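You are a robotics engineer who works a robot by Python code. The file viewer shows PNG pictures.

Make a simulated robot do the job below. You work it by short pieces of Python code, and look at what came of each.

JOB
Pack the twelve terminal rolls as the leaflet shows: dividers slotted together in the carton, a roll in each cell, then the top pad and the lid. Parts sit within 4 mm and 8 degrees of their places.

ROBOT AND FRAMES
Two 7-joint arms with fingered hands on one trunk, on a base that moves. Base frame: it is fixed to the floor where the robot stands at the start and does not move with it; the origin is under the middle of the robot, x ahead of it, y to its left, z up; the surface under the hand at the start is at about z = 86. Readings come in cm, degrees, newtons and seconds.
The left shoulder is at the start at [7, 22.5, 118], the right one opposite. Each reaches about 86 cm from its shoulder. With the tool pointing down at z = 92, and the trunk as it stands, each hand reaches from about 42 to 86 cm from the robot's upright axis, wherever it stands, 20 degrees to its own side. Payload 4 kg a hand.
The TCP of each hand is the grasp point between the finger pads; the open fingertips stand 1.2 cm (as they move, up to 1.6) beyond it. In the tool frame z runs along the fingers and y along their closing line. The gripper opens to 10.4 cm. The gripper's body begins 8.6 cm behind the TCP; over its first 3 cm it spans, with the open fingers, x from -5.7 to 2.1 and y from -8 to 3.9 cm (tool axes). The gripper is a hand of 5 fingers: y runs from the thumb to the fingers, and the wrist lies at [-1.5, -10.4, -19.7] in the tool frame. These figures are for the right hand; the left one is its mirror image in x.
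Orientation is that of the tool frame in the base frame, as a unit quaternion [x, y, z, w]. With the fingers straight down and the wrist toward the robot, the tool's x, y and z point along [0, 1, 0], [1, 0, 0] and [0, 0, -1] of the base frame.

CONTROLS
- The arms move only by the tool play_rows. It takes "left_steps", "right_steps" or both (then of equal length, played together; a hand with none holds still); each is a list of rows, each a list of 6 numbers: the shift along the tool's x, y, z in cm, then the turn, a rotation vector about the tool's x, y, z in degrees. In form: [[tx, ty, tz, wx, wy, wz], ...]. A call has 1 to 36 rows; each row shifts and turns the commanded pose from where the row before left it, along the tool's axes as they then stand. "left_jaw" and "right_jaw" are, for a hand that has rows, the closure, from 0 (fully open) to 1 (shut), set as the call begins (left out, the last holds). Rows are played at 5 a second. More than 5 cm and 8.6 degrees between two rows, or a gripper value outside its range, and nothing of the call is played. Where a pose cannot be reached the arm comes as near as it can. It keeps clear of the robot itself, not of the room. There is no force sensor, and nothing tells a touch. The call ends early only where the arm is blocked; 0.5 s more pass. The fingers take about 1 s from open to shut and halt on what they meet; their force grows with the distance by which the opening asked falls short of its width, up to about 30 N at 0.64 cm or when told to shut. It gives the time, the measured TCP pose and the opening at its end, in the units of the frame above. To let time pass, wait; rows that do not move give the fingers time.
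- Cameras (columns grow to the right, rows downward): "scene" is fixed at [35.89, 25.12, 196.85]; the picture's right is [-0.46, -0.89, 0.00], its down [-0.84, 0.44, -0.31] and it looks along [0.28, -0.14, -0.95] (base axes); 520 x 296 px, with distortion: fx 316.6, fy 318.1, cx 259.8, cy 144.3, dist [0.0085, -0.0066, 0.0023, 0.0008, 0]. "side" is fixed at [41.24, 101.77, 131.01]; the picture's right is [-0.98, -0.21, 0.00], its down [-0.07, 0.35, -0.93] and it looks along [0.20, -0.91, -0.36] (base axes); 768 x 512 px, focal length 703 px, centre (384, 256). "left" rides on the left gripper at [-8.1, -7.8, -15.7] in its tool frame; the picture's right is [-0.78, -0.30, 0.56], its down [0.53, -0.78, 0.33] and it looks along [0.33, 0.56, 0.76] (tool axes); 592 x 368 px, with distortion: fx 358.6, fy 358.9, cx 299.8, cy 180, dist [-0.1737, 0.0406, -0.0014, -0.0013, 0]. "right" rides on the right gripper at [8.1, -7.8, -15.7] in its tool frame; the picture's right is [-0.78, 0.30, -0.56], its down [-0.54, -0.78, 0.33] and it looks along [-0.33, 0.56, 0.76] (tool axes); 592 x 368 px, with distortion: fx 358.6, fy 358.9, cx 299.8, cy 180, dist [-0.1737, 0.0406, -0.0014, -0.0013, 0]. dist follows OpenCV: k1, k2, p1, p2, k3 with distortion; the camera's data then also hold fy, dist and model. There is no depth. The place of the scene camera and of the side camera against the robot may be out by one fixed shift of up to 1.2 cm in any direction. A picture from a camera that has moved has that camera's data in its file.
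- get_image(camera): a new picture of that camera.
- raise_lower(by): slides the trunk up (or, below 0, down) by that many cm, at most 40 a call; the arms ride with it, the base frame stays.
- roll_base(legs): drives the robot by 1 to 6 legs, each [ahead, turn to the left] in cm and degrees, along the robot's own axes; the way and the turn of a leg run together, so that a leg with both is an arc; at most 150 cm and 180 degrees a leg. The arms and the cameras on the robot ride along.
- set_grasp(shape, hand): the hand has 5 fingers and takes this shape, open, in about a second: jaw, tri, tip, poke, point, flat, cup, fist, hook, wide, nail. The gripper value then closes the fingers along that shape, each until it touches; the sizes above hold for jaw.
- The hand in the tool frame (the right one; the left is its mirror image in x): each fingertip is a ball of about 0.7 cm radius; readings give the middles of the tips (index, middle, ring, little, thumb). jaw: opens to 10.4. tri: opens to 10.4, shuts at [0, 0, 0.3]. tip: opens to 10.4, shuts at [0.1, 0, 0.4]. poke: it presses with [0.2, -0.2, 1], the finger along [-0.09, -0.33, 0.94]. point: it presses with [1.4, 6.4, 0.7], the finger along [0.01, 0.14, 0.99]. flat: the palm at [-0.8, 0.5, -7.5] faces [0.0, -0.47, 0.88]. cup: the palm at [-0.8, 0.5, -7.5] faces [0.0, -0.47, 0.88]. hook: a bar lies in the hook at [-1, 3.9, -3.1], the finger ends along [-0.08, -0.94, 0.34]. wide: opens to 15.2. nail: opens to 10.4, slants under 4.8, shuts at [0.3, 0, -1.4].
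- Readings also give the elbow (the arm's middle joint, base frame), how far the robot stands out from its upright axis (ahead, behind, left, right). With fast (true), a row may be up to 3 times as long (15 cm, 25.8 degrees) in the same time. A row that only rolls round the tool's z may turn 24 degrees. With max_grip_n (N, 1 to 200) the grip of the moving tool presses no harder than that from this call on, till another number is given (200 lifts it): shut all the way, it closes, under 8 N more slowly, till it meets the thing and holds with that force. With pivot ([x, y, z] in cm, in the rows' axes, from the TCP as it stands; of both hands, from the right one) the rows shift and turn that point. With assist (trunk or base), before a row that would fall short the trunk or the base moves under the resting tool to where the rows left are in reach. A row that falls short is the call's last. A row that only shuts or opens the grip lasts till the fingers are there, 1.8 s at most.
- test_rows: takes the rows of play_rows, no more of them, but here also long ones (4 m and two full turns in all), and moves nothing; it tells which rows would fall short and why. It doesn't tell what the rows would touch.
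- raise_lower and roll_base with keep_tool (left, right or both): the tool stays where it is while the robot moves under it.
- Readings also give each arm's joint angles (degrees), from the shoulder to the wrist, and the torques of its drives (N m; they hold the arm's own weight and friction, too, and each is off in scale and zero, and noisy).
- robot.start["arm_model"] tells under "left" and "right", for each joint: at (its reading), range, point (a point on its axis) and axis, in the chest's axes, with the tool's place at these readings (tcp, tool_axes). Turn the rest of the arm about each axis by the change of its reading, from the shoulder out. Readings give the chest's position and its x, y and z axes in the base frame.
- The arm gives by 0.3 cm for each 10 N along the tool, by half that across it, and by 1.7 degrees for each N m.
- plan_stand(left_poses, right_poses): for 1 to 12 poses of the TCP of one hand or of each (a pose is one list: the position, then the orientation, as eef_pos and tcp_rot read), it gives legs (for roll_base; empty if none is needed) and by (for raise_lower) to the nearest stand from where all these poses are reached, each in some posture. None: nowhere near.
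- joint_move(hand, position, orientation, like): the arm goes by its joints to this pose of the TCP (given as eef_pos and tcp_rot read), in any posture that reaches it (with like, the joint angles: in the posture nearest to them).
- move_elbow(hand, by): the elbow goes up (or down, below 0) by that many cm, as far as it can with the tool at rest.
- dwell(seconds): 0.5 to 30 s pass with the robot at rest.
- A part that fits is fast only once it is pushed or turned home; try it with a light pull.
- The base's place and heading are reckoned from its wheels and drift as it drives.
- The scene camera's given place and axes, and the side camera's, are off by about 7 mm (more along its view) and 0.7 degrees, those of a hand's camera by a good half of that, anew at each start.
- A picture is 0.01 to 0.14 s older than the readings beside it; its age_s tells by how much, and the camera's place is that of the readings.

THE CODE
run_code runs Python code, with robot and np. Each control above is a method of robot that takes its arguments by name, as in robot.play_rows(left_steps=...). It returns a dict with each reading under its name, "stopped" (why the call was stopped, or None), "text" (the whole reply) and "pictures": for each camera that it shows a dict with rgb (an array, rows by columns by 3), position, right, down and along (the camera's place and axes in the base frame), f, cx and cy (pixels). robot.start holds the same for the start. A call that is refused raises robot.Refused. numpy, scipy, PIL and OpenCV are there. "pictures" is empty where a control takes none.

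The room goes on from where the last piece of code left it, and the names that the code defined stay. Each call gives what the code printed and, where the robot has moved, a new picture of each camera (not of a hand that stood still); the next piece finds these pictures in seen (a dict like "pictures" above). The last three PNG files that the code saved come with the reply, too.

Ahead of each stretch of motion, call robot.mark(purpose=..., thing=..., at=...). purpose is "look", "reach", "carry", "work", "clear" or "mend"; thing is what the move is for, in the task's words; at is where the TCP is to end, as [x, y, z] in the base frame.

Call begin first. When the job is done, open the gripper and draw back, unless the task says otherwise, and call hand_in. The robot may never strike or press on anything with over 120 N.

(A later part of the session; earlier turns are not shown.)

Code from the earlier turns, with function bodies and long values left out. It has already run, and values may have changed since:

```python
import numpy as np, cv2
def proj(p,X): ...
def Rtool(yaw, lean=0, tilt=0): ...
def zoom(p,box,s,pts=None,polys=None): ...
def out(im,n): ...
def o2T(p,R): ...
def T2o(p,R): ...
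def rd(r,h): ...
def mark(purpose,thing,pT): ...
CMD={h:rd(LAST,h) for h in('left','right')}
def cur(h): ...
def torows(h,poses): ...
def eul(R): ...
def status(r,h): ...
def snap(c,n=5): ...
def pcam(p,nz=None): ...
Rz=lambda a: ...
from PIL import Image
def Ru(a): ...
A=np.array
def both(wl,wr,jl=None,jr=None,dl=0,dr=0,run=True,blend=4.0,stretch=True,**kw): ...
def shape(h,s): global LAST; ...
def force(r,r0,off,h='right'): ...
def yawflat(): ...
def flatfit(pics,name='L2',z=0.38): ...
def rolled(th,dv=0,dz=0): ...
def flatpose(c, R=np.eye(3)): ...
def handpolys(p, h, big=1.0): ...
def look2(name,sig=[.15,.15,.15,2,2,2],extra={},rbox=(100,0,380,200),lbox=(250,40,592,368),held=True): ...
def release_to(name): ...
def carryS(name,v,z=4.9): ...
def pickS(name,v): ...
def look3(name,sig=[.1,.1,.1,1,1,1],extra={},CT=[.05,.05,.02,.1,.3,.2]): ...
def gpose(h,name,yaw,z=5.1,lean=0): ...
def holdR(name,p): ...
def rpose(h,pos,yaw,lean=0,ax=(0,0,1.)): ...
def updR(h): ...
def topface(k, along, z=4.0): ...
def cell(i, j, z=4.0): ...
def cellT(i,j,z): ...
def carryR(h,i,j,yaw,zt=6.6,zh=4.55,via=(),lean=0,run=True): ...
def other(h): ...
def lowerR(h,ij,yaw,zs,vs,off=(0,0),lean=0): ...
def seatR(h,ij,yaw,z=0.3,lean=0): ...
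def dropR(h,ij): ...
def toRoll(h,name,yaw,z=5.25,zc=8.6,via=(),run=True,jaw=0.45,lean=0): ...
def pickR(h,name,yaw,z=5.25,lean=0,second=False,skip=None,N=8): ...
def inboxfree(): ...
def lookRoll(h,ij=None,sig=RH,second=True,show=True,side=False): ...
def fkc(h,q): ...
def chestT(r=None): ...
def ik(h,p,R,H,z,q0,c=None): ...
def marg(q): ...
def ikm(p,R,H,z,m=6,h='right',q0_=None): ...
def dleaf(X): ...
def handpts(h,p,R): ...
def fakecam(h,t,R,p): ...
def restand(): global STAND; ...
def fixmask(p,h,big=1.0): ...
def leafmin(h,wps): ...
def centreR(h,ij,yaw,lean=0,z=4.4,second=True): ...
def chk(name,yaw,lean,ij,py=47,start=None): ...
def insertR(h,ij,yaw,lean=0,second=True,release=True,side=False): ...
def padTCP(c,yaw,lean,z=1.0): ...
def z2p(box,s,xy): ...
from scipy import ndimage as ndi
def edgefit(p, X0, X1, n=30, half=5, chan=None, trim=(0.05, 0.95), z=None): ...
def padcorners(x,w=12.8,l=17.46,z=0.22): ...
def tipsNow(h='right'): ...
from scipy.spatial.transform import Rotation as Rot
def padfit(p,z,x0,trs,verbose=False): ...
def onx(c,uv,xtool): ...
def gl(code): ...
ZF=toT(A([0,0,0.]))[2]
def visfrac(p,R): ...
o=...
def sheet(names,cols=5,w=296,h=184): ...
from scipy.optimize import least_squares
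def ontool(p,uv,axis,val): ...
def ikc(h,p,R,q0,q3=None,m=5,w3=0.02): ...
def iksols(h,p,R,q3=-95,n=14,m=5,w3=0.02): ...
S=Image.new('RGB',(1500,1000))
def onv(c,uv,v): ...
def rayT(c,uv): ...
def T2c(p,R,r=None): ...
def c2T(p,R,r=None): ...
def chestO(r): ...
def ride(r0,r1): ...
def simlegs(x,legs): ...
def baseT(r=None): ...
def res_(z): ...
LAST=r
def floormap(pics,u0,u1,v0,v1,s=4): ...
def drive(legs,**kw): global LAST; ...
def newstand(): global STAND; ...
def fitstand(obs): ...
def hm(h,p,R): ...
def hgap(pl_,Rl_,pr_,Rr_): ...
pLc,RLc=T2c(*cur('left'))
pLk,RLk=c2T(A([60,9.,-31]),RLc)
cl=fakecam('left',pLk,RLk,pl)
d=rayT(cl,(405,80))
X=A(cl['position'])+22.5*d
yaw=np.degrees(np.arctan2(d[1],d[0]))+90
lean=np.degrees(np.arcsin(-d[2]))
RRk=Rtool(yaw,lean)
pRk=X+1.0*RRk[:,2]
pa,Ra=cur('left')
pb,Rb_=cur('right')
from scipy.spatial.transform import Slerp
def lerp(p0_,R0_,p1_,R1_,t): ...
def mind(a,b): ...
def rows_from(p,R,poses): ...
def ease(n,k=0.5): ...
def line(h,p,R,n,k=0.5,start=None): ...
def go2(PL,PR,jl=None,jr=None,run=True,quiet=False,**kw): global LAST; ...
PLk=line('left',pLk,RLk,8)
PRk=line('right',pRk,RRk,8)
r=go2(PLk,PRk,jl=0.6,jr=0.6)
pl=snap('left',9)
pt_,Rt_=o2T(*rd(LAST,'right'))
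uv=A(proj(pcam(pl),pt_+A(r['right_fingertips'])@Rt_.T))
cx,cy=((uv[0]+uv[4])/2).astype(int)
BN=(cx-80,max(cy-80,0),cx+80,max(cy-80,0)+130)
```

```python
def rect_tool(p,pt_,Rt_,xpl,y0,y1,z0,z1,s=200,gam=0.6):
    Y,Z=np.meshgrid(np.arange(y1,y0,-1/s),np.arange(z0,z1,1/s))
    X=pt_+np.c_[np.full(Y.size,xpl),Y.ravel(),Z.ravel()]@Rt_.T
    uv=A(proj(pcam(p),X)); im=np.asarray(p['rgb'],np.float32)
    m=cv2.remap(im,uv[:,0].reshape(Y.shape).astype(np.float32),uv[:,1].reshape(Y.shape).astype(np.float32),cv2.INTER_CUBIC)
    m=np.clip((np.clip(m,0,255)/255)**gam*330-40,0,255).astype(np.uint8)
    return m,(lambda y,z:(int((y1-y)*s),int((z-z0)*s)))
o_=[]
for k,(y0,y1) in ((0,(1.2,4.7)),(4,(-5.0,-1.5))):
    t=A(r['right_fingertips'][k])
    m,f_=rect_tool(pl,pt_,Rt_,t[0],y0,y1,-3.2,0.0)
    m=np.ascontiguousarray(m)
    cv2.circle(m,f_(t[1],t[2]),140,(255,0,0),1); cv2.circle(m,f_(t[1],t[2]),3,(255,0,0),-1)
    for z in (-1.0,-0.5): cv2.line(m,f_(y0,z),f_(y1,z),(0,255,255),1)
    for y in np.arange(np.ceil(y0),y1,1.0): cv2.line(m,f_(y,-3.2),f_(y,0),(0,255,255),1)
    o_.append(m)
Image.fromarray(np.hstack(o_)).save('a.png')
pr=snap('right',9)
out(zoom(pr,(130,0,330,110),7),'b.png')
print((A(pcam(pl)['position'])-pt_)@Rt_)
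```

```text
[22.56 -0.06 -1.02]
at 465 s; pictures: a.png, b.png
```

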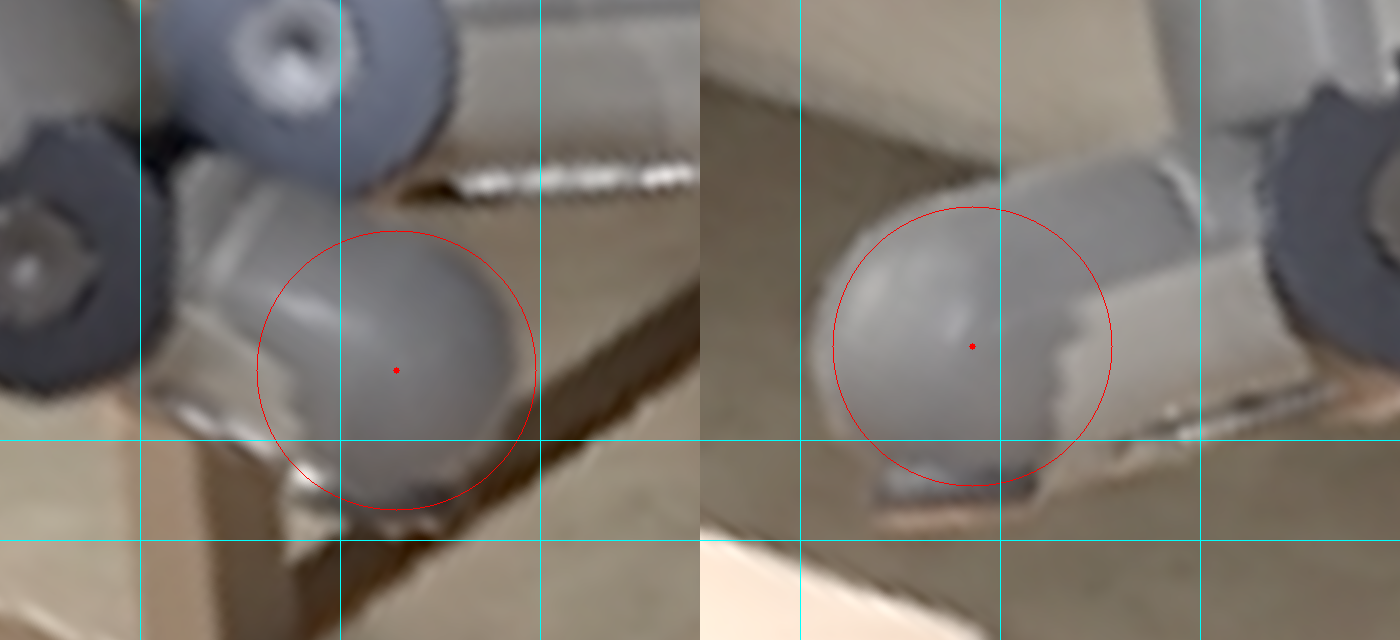

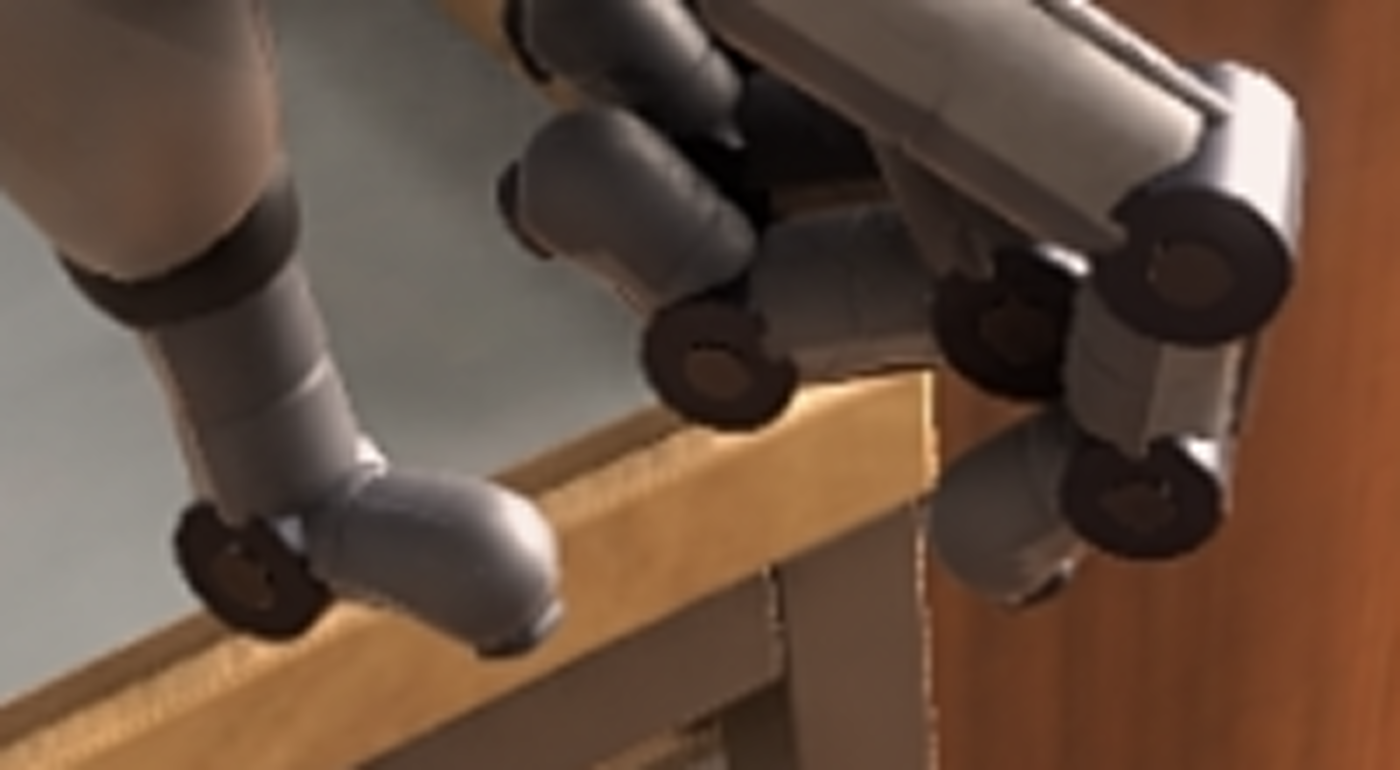

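```python
PW,PLn=12.98,17.52
def cornerposes(x,zs,dR=6,dL=10,lean=3,D=4.3,off=0.45):
    # x=(u,v,yaw) of the pad; zs = height of the surface it lies on
    Rp_=Rz(x[2])[:2,:2]; o={}
    for h,sg,dl in(('left',1,-dL),('right',-1,dR)):
        ang=np.radians(45+dl); e=A([np.cos(ang),np.sin(ang)])     # closing line in pad axes
        if h=='left':   # index on the +v edge, thumb on the -u edge
            mid=A([-PW/2-off+D/2*e[0],PLn/2+off-D/2*e[1]])
        else:           # index on the +u edge, thumb on the -v edge
            mid=A([PW/2+off-D/2*e[0],-PLn/2-off+D/2*e[1]])
        R=Rtool(x[2]+45+dl,-sg*lean)
        nail=A([-sg*0.17,-0.07,-0.57])      # middle between the nails' soles, tool frame
        P=np.r_[A(x[:2])+Rp_@mid,zs]
        o[h]=(P-R@nail,R)
    return o
XP=[39.57,-67.5,-6.8]
G_=cornerposes(XP,ZF)
for h in G_: print(h,np.round(G_[h][0],2),eul(G_[h][1]),np.round(T2c(*G_[h])[0],1))
print(hgap(*G_['left'],*G_['right']))
zc=chestT()[0][2]; print('chest z',zc-ZF,LAST['trunk travel left (down, up)'])
DROP=79.0
up=A([0,0,DROP+3.0])
pl1,Rl1=G_['left'][0]+up,G_['left'][1]; pr1,Rr1=G_['right'][0]+up,G_['right'][1]
# the right hand first draws back to its side, the left follows
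midR=c2T(A([57,-14,-40.]),Rtool(8,12))
PR_=line('right',*midR,7,k=0.0)+line('right',pr1,Rr1,7,k=0.3,start=midR)
PL_=line('left',pl1,Rl1,14,k=0.4)
print(mind(PL_,PR_))
print(np.abs(A(rows_from(*cur('left'),PL_))).max(0),np.abs(A(rows_from(*cur('right'),PR_))).max(0))
go2(PL_,PR_,run=False)
```

```text
left [ 35.37 -58.81 -87.53] [-3.   0.  28.2] [  61.2   10.5 -130.4]
right [ 44.37 -75.7  -87.53] [ 3.   0.  44.2] [  58.7   -8.5 -130.4]
(np.float64(2.0), 15, 15)
chest z 129.83000000000007 [-79.4, 14.6]
[6.2, 7.9, 9.8, 11.9, 14.1, 16.4, 18.7, 16.1, 13.3, 10.5, 7.8, 5.4, 3.4, 2.0]
[0.28 0.42 1.44 1.08 0.85 6.82] [2.7  0.89 1.48 0.5  2.97 1.22]
14 rows; gap 2.0 every row is in reach
left fingertips at the last pose, as now bent (base frame): [[75.9, -53.2, 82.9], [72.6, -52.8, 86.1], [71.9, -51.2, 86.8], [71.6, -50.2, 87.4], [70.4, -54.4, 83.0]]
right fingertips at the last pose, as now bent (base frame): [[79.8, -71.2, 82.8], [77.5, -73.7, 86.1], [78.0, -75.3, 86.7], [78.4, -76.4, 87.4], [74.7, -73.8, 82.9]]
at 465 s; pictures: scene, side
```

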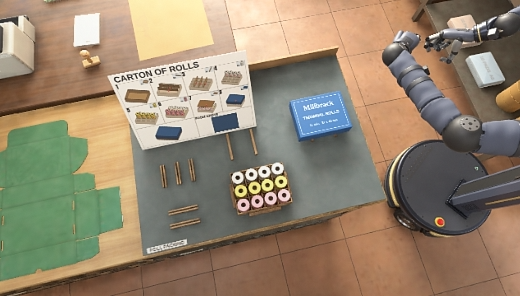

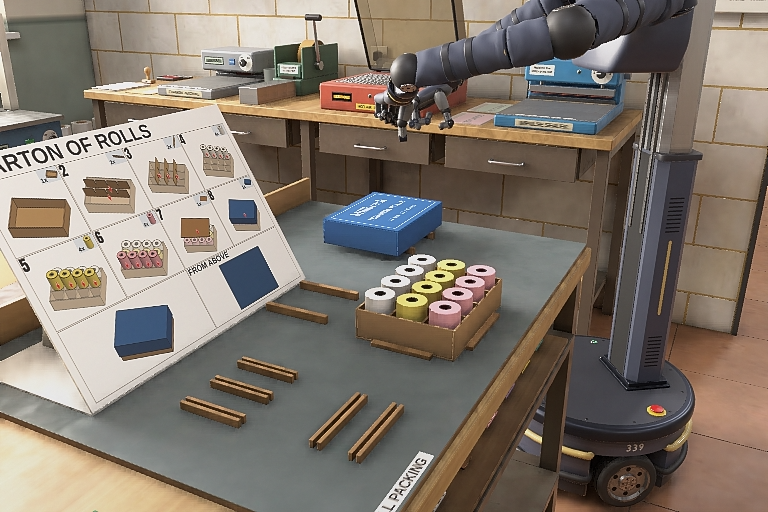

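```python
mark('mend','top pad',G_['right'][0])
r=go2(PL_,PR_,jl=0.555,jr=0.555)
print(r['stands out'],r['trunk travel left (down, up)'],r['left_fingertips'],r['right_fingertips'])
def armT(h,r=None):
    r=r or LAST; c0,Rc=chestT(r); t,Rm,P=fkc(h,A(r[h+'_joint angles'])); return c0+P@Rc.T
print(np.round(armT('left'),1)); print(np.round(armT('right'),1))
pr=snap('right',5); pl=snap('left',5); ps=snap('scene',5); pd_=snap('side',5)
out(zoom(ps,(340,0,520,200),6),'a.png'); out(zoom(pd_,(340,0,640,220),4),'b.png')
```

```text
left t 469.9 at [ 35.23 -58.88  -5.41] rot [-2.95 -0.17 28.19] err [-0.13 -0.07  0.12] [ 0.12 -0.13 -0.01] w 4.57 elbow [ -6. -64.  17.] q [31.9, 17.6, -45.3, 75.1, 16.2, -55.0, 34.8]  
right t 469.9 at [ 44.4  -75.75  -5.54] rot [ 3.09 -0.02 44.25] err [ 0.03 -0.06 -0.01] [0.08 0.04 0.05] w 4.65 elbow [  36. -116.   25.] q [52.5, 27.5, -85.7, 79.7, -155.1, 48.2, -113.9]  
[67.8, 27.0, 39.1, 43.0] [-79.4, 14.6] [[-0.08, 3.04, -1.44], [0.89, -0.42, -4.73], [2.49, -0.69, -5.49], [3.61, -0.81, -6.16], [-0.08, -2.99, -1.54]] [[0.07, 3.11, -1.37], [-0.94, -0.5, -4.76], [-2.49, -0.72, -5.51], [-3.63, -0.87, -6.24], [0.09, -3.06, -1.47]]
[[-11.6 -86.1  43.1]
 [-15.7 -80.4  43.1]
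 [-13.4 -75.1  35.1]
 [ -6.  -62.9  16.8]
 [  3.9 -61.8  14.9]
 [ 24.9 -61.7  14.3]
 [ 28.  -60.4  10. ]]
[[   6.3 -111.4   43.1]
 [  10.4 -117.1   43.1]
 [  18.7 -116.8   37.8]
 [  37.8 -114.1   24.8]
 [  39.2 -105.    20.7]
 [  38.7  -85.    14.1]
 [  41.   -82.5    9.7]]
at 470 s; pictures: scene, right, left, side, a.png, b.png
```

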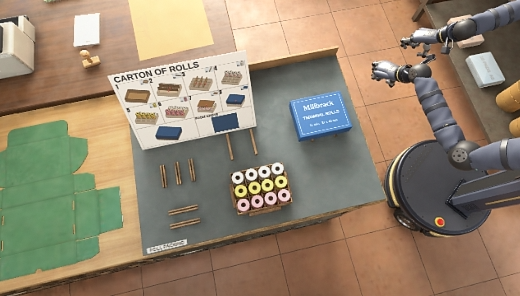

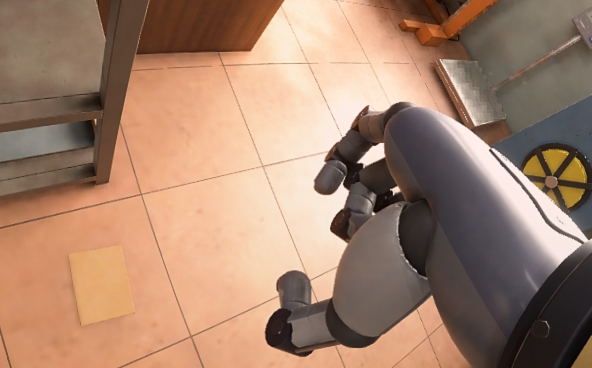

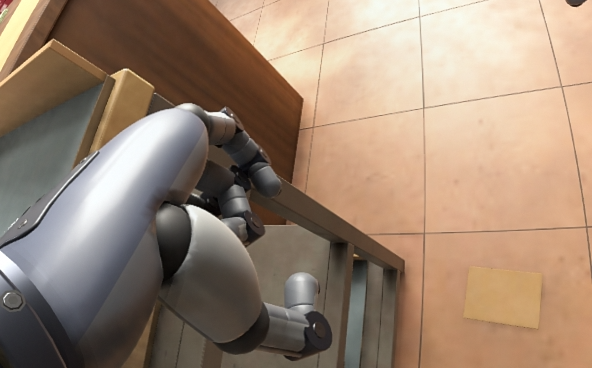

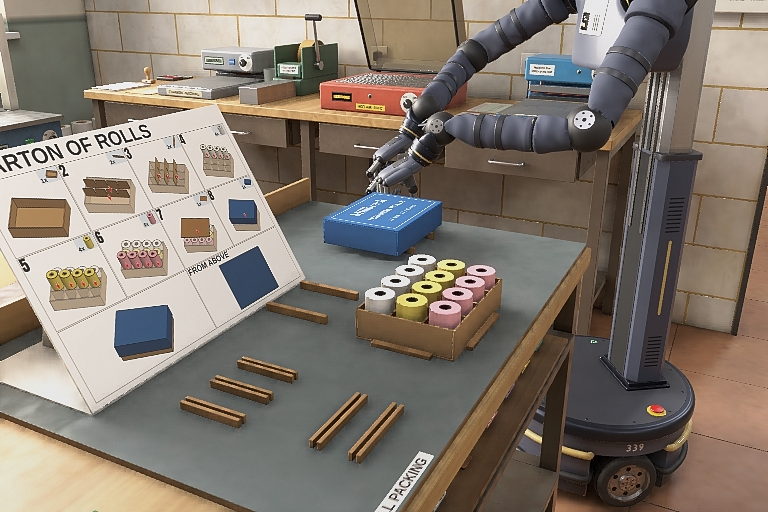

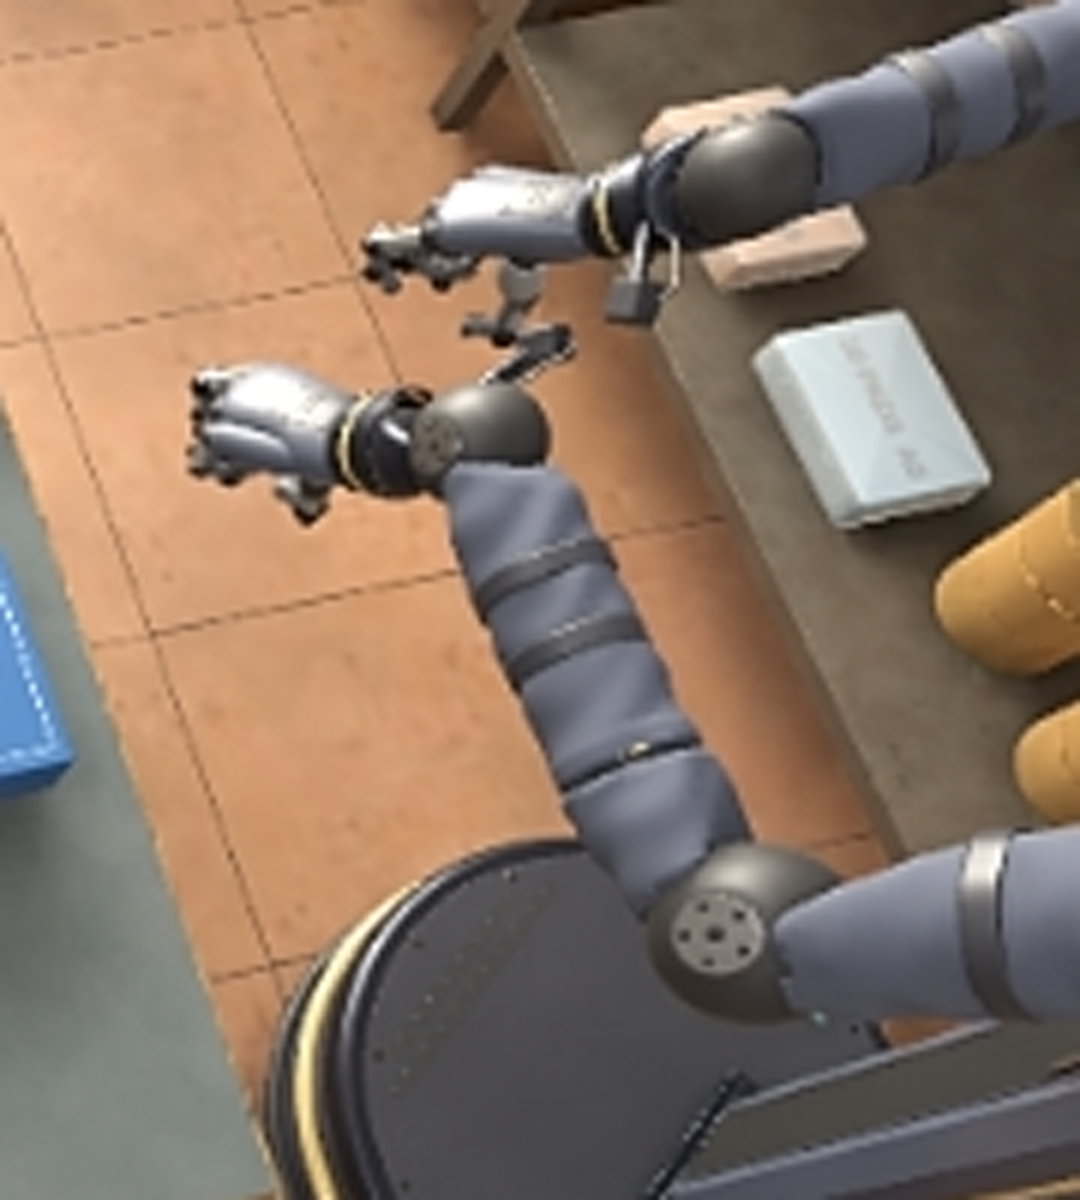

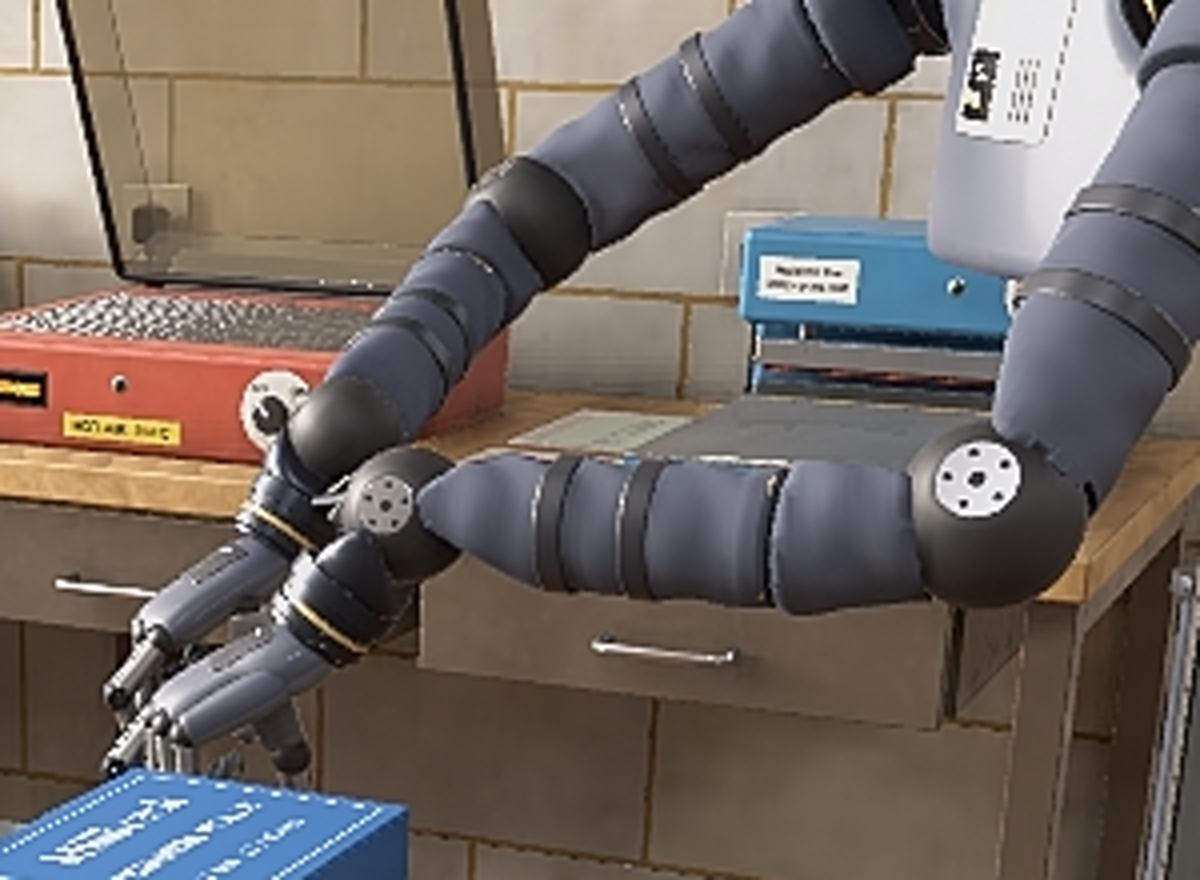

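```python
def lift(by,**kw):
    global LAST
    r0=LAST
    r=robot.raise_lower(by=float(by),**kw)
    if r['stopped']:
        for h in('left','right'): CMD[h]=tuple(rd(r,h))
    elif 'keep_tool' not in kw: ride(r0,r)
    LAST=r; print('stopped:',r['stopped'],'t',r['t'],r['trunk travel left (down, up)'])
    for h in('left','right'): status(r,h)
    return r
PH=[(pr,pl)]
r=lift(-40)
if not r['stopped']:
    pr=snap('right',5); pl=snap('left',5); PH.append((pr,pl))
    out(zoom(pr,(0,0,592,368),2),'a.png'); out(zoom(pl,(0,0,592,368),2),'b.png')
    for p in (PH[0][0],PH[0][1],pr,pl):
        try: print(p['cam'],padfit(p,ZF+0.22,XP,{'far':(0.1,0.9),'right':(0.1,0.9),'near':(0.1,0.9),'left':(0.1,0.9)}))
        except Exception as e: print(e)
```

```text
stopped: None t 475.2 [-39.4, 54.6]
left t 475.2 at [ 35.3  -59.05 -45.3 ] rot [-3.04 -0.24 28.28] err [-0.05 -0.33  0.43] [ 0.07 -0.24  0.08] w 4.57 elbow [ -6. -63. -23.] q [32.6, 18.2, -46.6, 75.3, 16.9, -55.0, 35.8]  
right t 475.2 at [ 44.39 -75.73 -45.52] rot [ 3.09 -0.02 44.25] err [ 0.03 -0.13  0.22] [0.08 0.04 0.05] w 4.65 elbow [  36. -116.  -16.] q [52.7, 27.5, -85.9, 79.9, -155.1, 48.2, -113.6]  
right {'far': (np.float64(6.606), np.float64(-0.61), np.float64(0.034)), 'right': (np.float64(-8.358), np.float64(0.74), np.float64(0.026)), 'near': (np.float64(-6.235), np.float64(-0.35), np.float64(0.028)), 'left': (np.float64(8.936), np.float64(0.46), np.float64(0.047))}
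left {'far': (np.float64(6.256), np.float64(-0.43), np.float64(0.042)), 'right': (np.float64(-8.422), np.float64(0.86), np.float64(0.024)), 'near': (np.float64(-6.594), np.float64(-0.17), np.float64(0.023)), 'left': (np.float64(8.904), np.float64(0.63), np.float64(0.032))}
right {'far': (np.float64(6.358), np.float64(-0.01), np.float64(0.067)), 'right': (np.float64(-8.514), np.float64(0.81), np.float64(0.013)), 'near': (np.float64(-6.564), np.float64(-0.11), np.float64(0.016)), 'left': (np.float64(8.93), np.float64(0.75), np.float64(0.021))}
left {'far': (np.float64(6.158), np.float64(-0.46), np.float64(0.064)), 'right': (np.float64(-8.389), np.float64(0.43), np.float64(0.013)), 'near': (np.float64(-6.596), np.float64(0.09), np.float64(0.016)), 'left': (np.float64(9.02), np.float64(0.58), np.float64(0.034))}
at 475 s; pictures: scene, right, left, side, a.png, b.png
```

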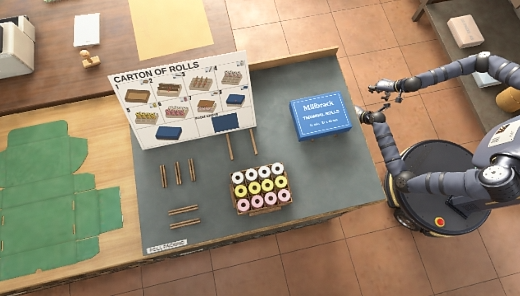

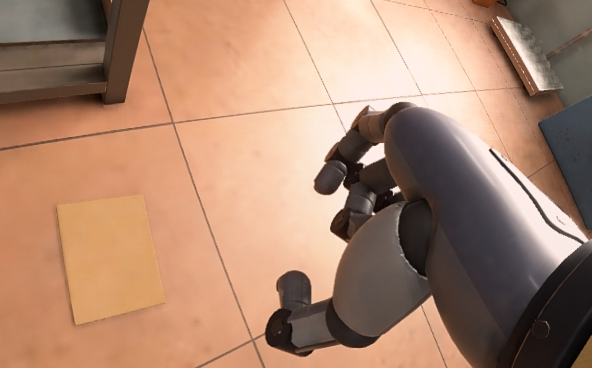

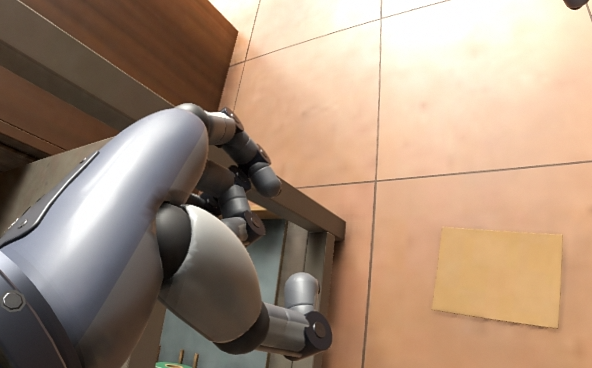

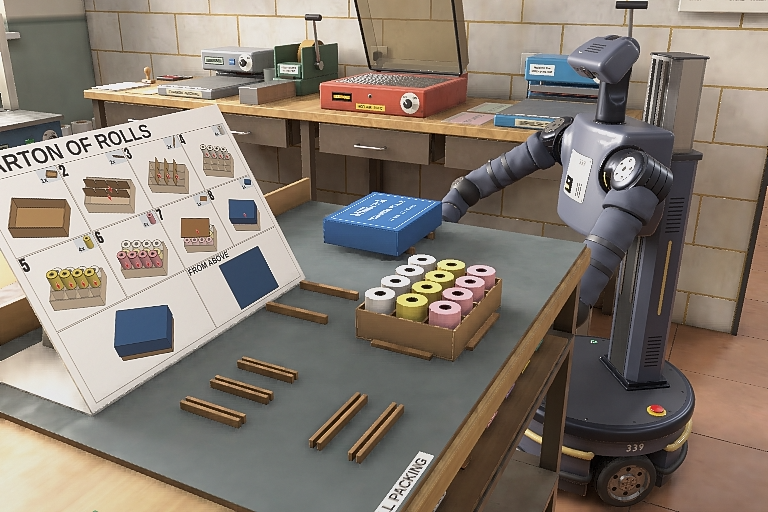

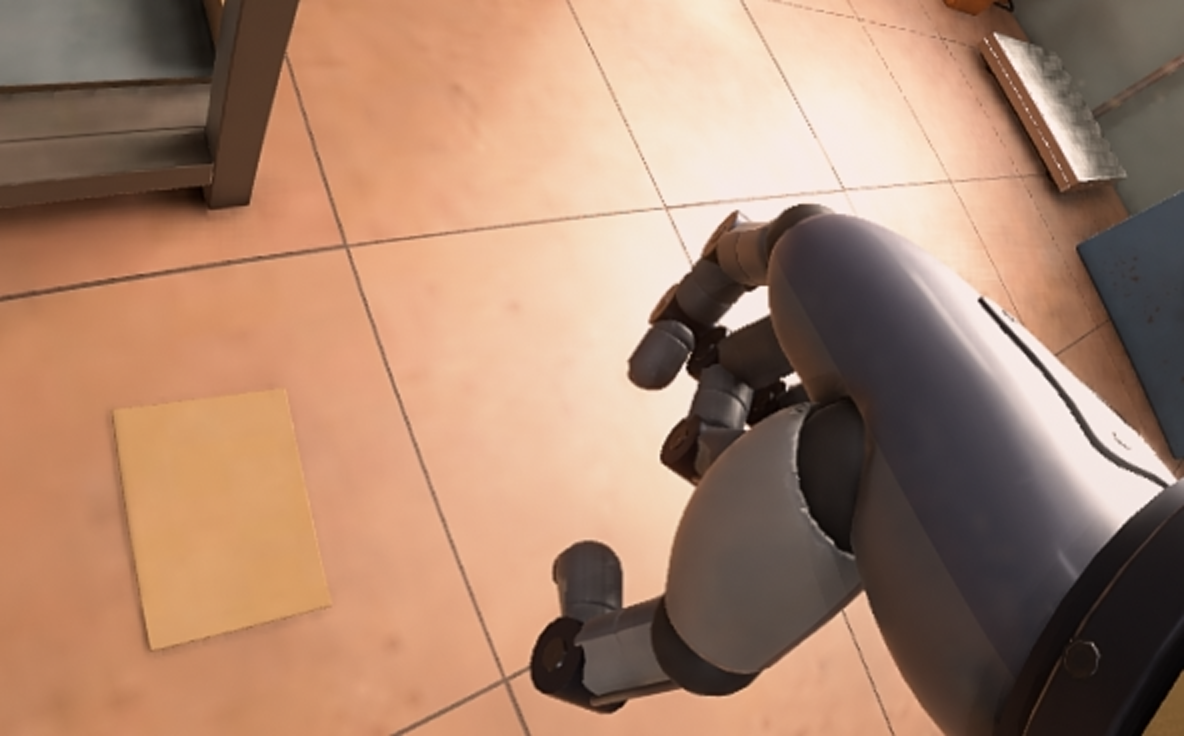

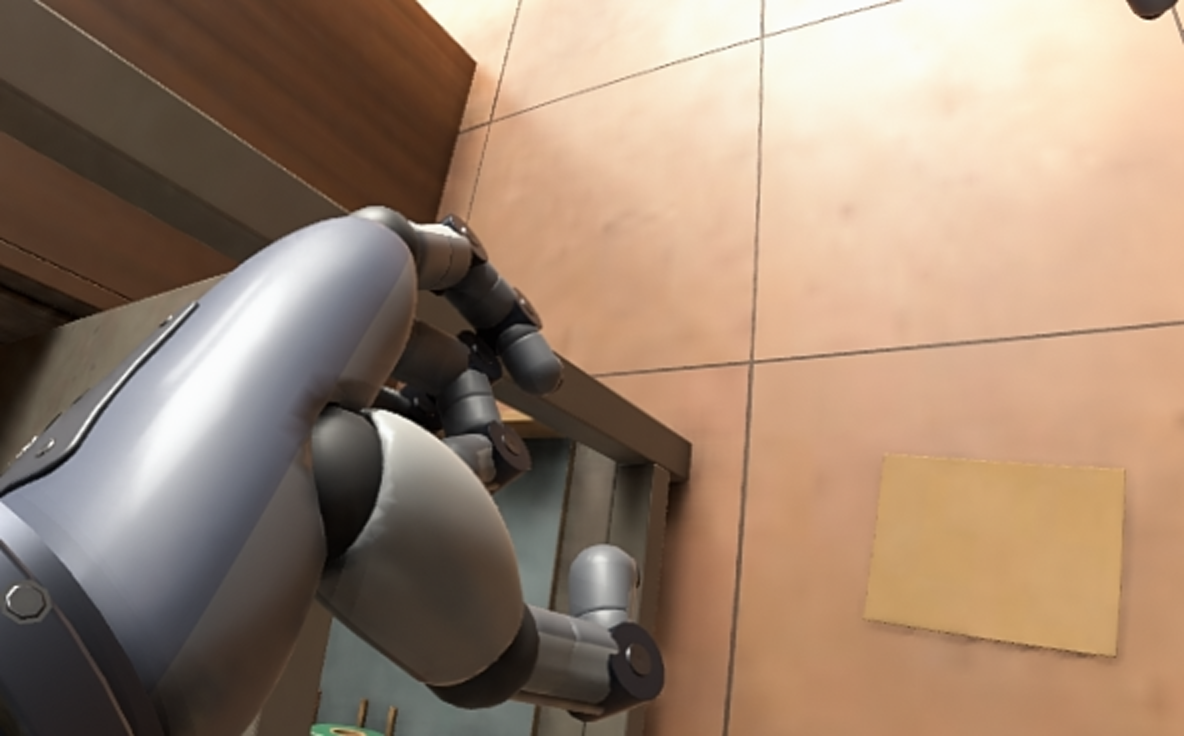

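```python
XP=list(A(XP[:2])+Rz(XP[2])[:2,:2]@A([-0.16,0.26]))+[-6.3]
r=lift(-38.8)
if not r['stopped']:
    pr=snap('right',5); pl=snap('left',5); PH.append((pr,pl))
    out(zoom(pr,(0,0,592,368),2),'a.png'); out(zoom(pl,(0,0,592,368),2),'b.png')
    print(r['left_fingertips'],r['right_fingertips'])
```

```text
stopped: None t 480.4 [-0.6, 93.4]
left t 480.4 at [ 35.28 -58.95 -84.14] rot [-3.04 -0.24 28.28] err [ 0.   -0.25  0.29] [ 0.07 -0.23  0.08] w 4.57 elbow [ -6. -63. -62.] q [32.4, 18.0, -46.4, 74.8, 16.7, -54.6, 35.5]  
right t 480.4 at [ 44.48 -75.63 -84.32] rot [ 3.09 -0.02 44.25] err [ 0.2  -0.04  0.11] [0.07 0.05 0.05] w 4.65 elbow [  36. -116.  -54.] q [52.5, 27.3, -85.8, 79.5, -155.2, 48.0, -113.8]  
[[-0.08, 3.04, -1.44], [0.89, -0.42, -4.73], [2.49, -0.69, -5.49], [3.61, -0.81, -6.16], [-0.08, -2.99, -1.54]] [[0.07, 3.11, -1.37], [-0.94, -0.5, -4.76], [-2.49, -0.72, -5.51], [-3.63, -0.87, -6.24], [0.09, -3.06, -1.47]]
at 480 s; pictures: scene, right, left, side, a.png, b.png
```

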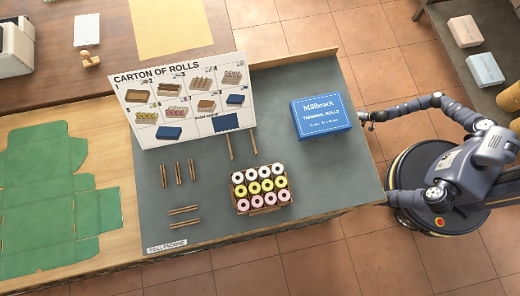

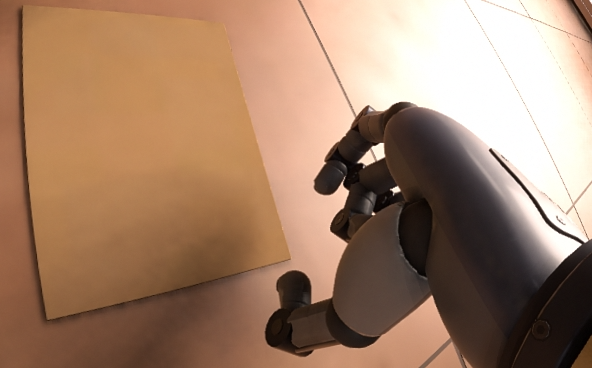

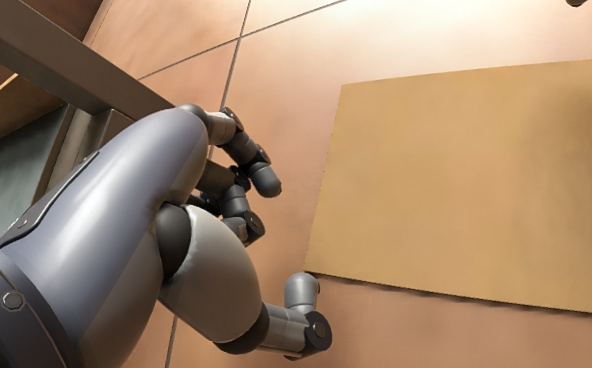

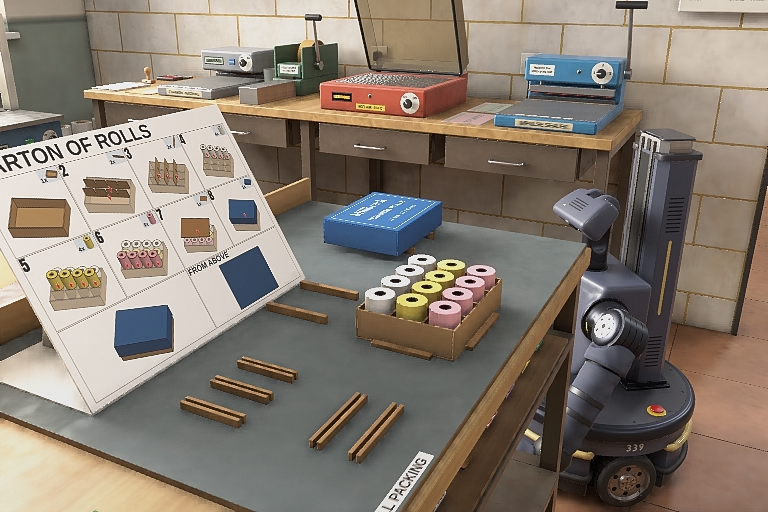

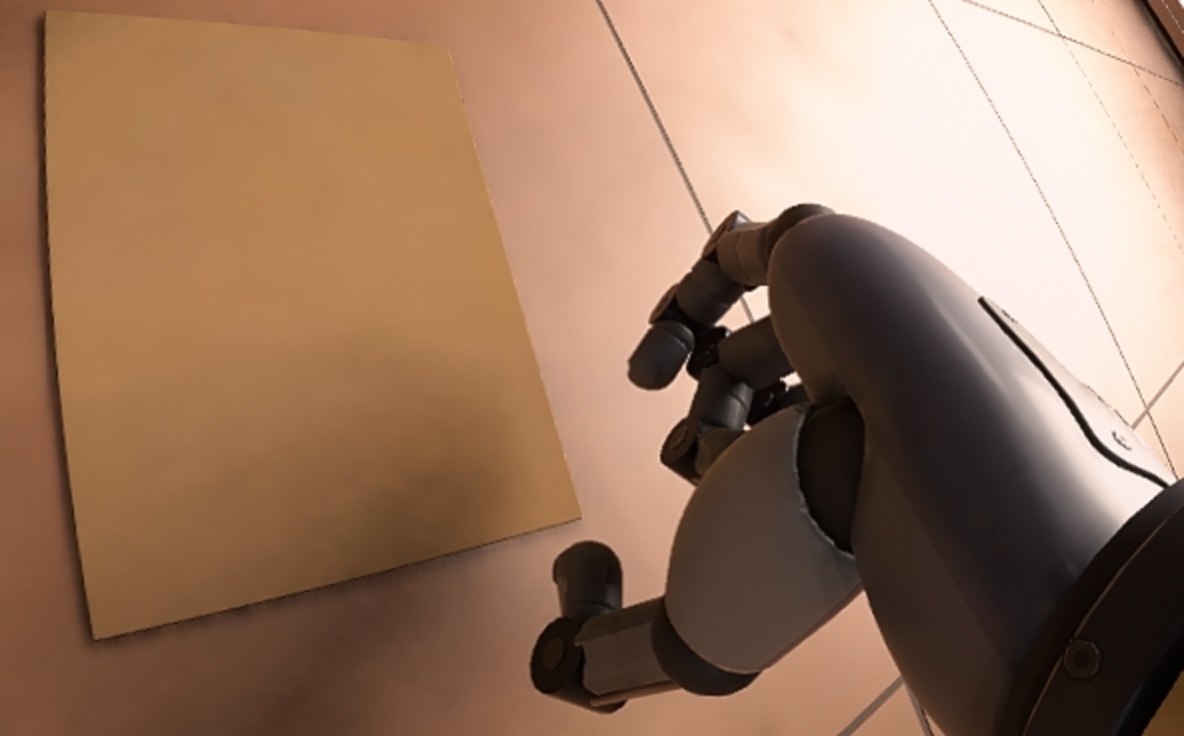

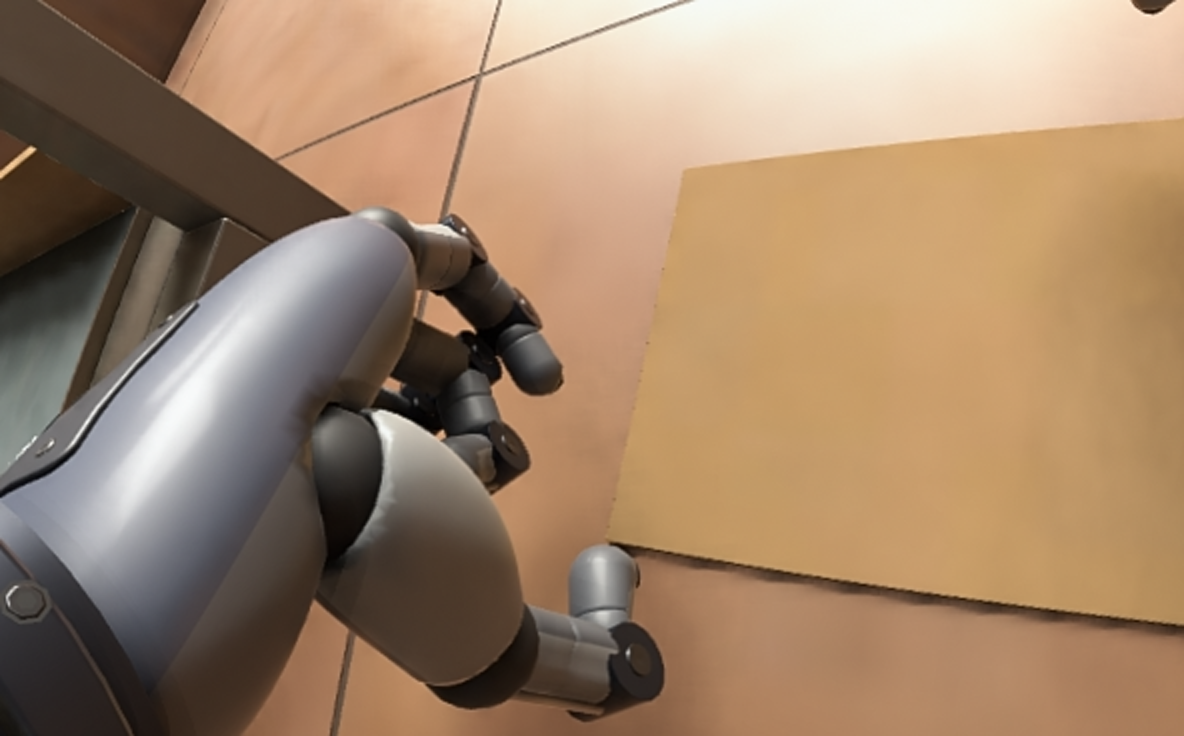

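```python
PT=0.25
def padM(x): return Rot.from_euler('xyz',x[3:6],degrees=True).as_matrix()
def edgepix(p,X0,X1,n=30,half=6,trim=(0.03,0.97),mask=None):
    c=pcam(p); im=np.asarray(p['rgb'],float); res=[]
    for t in np.linspace(trim[0],trim[1],n):
        X=A(X0)*(1-t)+A(X1)*t; X2=X+(A(X1)-A(X0))*0.01
        dv=X-A(c['position'])
        if dv@A(c['along'])/np.linalg.norm(dv)<0.6: continue
        a=A(proj(c,X)).ravel()[:2]; b2=A(proj(c,X2)).ravel()[:2]
        d=(b2-a)/np.linalg.norm(b2-a); nrm=A([-d[1],d[0]])
        s=np.arange(-half,half+0.01,0.25); P=a[None]+s[:,None]*nrm[None]
        if (P<2).any() or (P[:,0]>im.shape[1]-3).any() or (P[:,1]>im.shape[0]-3).any(): continue
        if mask is not None and mask[P[:,1].astype(int),P[:,0].astype(int)].any(): continue
        prof=np.mean([np.stack([ndi.map_coordinates(im[...,k],[P[:,1]+o*d[1],P[:,0]+o*d[0]],order=1) for k in range(3)],1) for o in (-1.5,-0.5,0.5,1.5)],0)
        g=np.linalg.norm(ndi.gaussian_filter1d(prof,2,axis=0,order=1),axis=1)
        # the pad's top face ends at the innermost strong edge
        inner=np.sign((A(proj(c,X+ (MIDPAD-X)*0.05)).ravel()[:2]-a)@nrm)
        pk=[i for i in range(3,len(g)-3) if g[i]>=g[i-1] and g[i]>=g[i+1] and g[i]>0.55*g.max()]
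        if not pk or g.max()<1.0: continue
        i=max(pk,key=lambda i:inner*s[i])
        w=np.clip(g[max(i-3,0):i+4]-0.5*g[i],0,None); si=(s[max(i-3,0):i+4]*w).sum()/w.sum()
        res.append(a+si*nrm)
    return A(res).reshape(-1,2)
def polymask(polys,grow=0):
    m=np.zeros((368,592),np.uint8)
    for P in polys: cv2.fillPoly(m,[np.int32(P)],1)
    return ndi.binary_dilation(m,iterations=grow) if grow else m>0
NM={'right':polymask([[(310,185),(335,140),(365,100),(420,95),(592,225),(592,368),(262,368),(262,310),(274,268),(312,255),(330,215),(312,205)]]),
    'left':polymask([[(286,185),(265,140),(230,100),(180,98),(0,235),(0,368),(336,368),(336,310),(324,268),(286,255),(268,225),(286,205)]])}
def padpose(p,x,free=(0,1,2,5),size=None,half=6,it=2,mask=None):
    global MIDPAD
    w,l=size or (PW,PLn); x=A(x,float).copy(); c=pcam(p); C=A(c['position'])
    if mask is None: mask=NM.get(p['cam'])
    for k in range(it):
        M=padM(x); MIDPAD=x[:3]
        Cn=[x[:3]+M@A([sx*w/2,sy*l/2,0]) for sx,sy in((1,1),(1,-1),(-1,-1),(-1,1))]
        obs=[]
        for (i,j),ax,val in(((0,1),0,w/2),((1,2),1,-l/2),((2,3),0,-w/2),((3,0),1,l/2)):
            e=edgepix(p,Cn[i],Cn[j],half=half if k==0 else 3.5,mask=mask)
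            if len(e)>2: obs.append((A([rayT(c,uv) for uv in e]),ax,val))
        def f(z):
            y=x.copy(); y[list(free)]=z; M=padM(y); o=[]
            for D,ax,val in obs:
                Cc=(C-y[:3])@M; Dd=D@M; X=Cc+Dd*(-Cc[2]/Dd[:,2:3]); o+=list(X[:,ax]-val)
            return A(o)
        s=least_squares(f,x[list(free)],loss='soft_l1',f_scale=0.03); x[list(free)]=s.x
    rr=f(s.x); k=0; info=[]
    for D,ax,val in obs: info.append((ax,np.sign(val),len(D),round(float(np.median(rr[k:k+len(D)])),3),round(float(np.std(rr[k:k+len(D)])),3))); k+=len(D)
    return x,info
np.set_printoptions(precision=2,suppress=True,linewidth=160)
PW,PLn=12.88,17.45
x6=A([XP[0],XP[1],ZF+PT,0,0,XP[2]])
for a,b in PH:
    for p in (a,b):
        x,info=padpose(p,x6,half=8); print(p['cam'],x-A([0,0,ZF+PT,0,0,0]),[i[2:] for i in info])
for p in (pr,pl):
    x,info=padpose(p,x6,free=range(6),half=8); print(p['cam'],x-A([0,0,ZF+PT,0,0,0]),[i[2:] for i in info])
```

```text
right [ 39.8  -67.13  -0.95   0.     0.    -6.38] [(30, -0.179, 0.145), (30, -0.012, 0.044), (30, 0.013, 0.029), (30, 0.008, 0.049)]
left [ 39.44 -67.22  -0.95   0.     0.    -6.38] [(30, -0.178, 0.144), (30, -0.024, 0.038), (30, 0.015, 0.026), (30, 0.013, 0.035)]
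right [ 39.44 -67.24  -0.21   0.     0.    -6.49] [(30, -0.084, 0.089), (30, -0.025, 0.034), (30, 0.027, 0.023), (30, 0.015, 0.033)]
left [ 39.43 -67.16  -0.34   0.     0.    -6.54] [(30, -0.037, 0.042), (30, -0.018, 0.017), (30, 0.023, 0.03), (30, 0.038, 0.038)]
right [ 39.52 -67.34   0.08   0.     0.    -6.3 ] [(30, 0.002, 0.018), (30, -0.002, 0.008), (30, -0.004, 0.012), (26, -0.0, 0.008)]
left [ 39.47 -67.28   0.03   0.     0.    -6.3 ] [(26, -0.0, 0.007), (22, -0.001, 0.006), (29, 0.001, 0.027)]
right [ 39.52 -67.34   0.09  -0.08   0.03  -6.31] [(30, 0.0, 0.016), (30, -0.005, 0.008), (30, -0.001, 0.011), (26, 0.001, 0.009)]
left [ 39.48 -67.24  -0.03  -0.06  -0.43  -6.39] [(26, 0.001, 0.006), (22, 0.0, 0.003), (29, 0.002, 0.023)]
at 480 s; pictures: none, as the robot has not moved
```

```python
def tipsT(h,r=None):
    r=r or LAST; p_,R_=o2T(*rd(r,h)); return p_+A(r[h+'_fingertips'])[[0,4]]@R_.T
def tipsPad(h,x,r=None):
    L_=(tipsT(h,r)-x[:3])@padM(x)
    if h=='left': return 'idx off edge %.2f from corner %.2f z %.2f | thumb off edge %.2f from corner %.2f z %.2f'%(L_[0,1]-PLn/2,L_[0,0]+PW/2,L_[0,2]+PT,-L_[1,0]-PW/2,PLn/2-L_[1,1],L_[1,2]+PT)
    return 'idx off edge %.2f from corner %.2f z %.2f | thumb off edge %.2f from corner %.2f z %.2f'%(L_[0,0]-PW/2,L_[0,1]+PLn/2,L_[0,2]+PT,-L_[1,1]-PLn/2,PW/2-L_[1,0],L_[1,2]+PT)
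XH={'right':padpose(pr,x6)[0],'left':padpose(pl,x6)[0]}
for h in('left','right'):
    m=o2T(*rd(LAST,h)); c_=cur(h)
    CMD[h]=tuple(T2o(m[0]*0.75+c_[0]*0.25,m[1]))
GG={h:cornerposes([XH[h][0],XH[h][1],XH[h][5]],XH[h][2]-PT-0.08)[h] for h in XH}
for h in GG: print(h,GG[h][0],cur(h)[0])
PL_=line('left',*GG['left'],5,k=0.6); PR_=line('right',*GG['right'],5,k=0.6)
r_air=LAST
r=go2(PL_,PR_)
pr=snap('right',5); pl=snap('left',5)
for h,p in(('right',pr),('left',pl)):
    XH[h],info=padpose(p,XH[h]); print(h,XH[h]-A([0,0,ZF+PT,0,0,0]),tipsPad(h,XH[h]))
    force(r,r_air,A([0,0,-0.6]),h)
S=Image.new('RGB',(1400,1000)); S.paste(zoom(pr,(240,140,380,340),5),(700,0)); S.paste(zoom(pl,(215,140,355,340),5),(0,0)); S.save('a.png')
```

```text
right [ 44.35 -75.45 -87.53] [ 44.43 -75.62 -84.35]
left [ 35.24 -58.66 -87.58] [ 35.28 -58.89 -84.21]
left t 482.1 at [ 35.14 -58.59 -87.62] rot [-3.11 -0.14 28.76] err [-0.1   0.07 -0.04] [-0.03 -0.18  0.05] w 4.57 elbow [ -6. -64. -62.] q [31.6, 16.1, -46.6, 68.2, 15.3, -49.0, 35.3]  
right t 482.1 at [ 44.34 -75.71 -87.46] rot [ 3.15 -0.13 44.6 ] err [-0.01 -0.26  0.07] [ 0.2   0.01 -0.09] w 4.65 elbow [  35. -115.  -55.] q [50.4, 24.8, -86.6, 73.3, -156.9, 43.5, -113.7]  
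right [ 39.57 -67.32   0.19   0.     0.    -6.29] idx off edge 1.19 from corner 3.32 z 0.68 | thumb off edge 1.46 from corner 2.72 z 0.76
[ 0.15  0.89  0.01 -0.    0.14  0.22 -0.06] force [-1.87 -1.52  1.98] res [ 0.09  0.16  0.03 -0.07  0.1  -0.03 -0.02]
left [ 39.46 -67.18  -0.03   0.     0.    -6.57] idx off edge 1.06 from corner 3.64 z 0.81 | thumb off edge 1.28 from corner 2.42 z 0.90
[ 0.31  1.65 -0.07  0.35 -0.01 -0.07 -0.03] force [-1.51  0.84  1.78] res [ 0.12  1.33 -0.23  0.09  0.    0.07 -0.01]
Traceback (most recent call last):
  File "code260", line 20, in <module>
    S=Image.new('RGB',(1400,1000)); S.paste(zoom(pr,(240,140,380,340),5),(700,0)); S.paste(zoom(pl,(215,140,355,340),5),(0,0)); S.save('a.png')
                                    ~~~~~~~^^^^^^^^^^^^^^^^^^^^^^^^^^^^^^^^^^^^^^
ValueError: cannot determine region size; use 4-item box
at 482 s; pictures: scene, right, left, side
```

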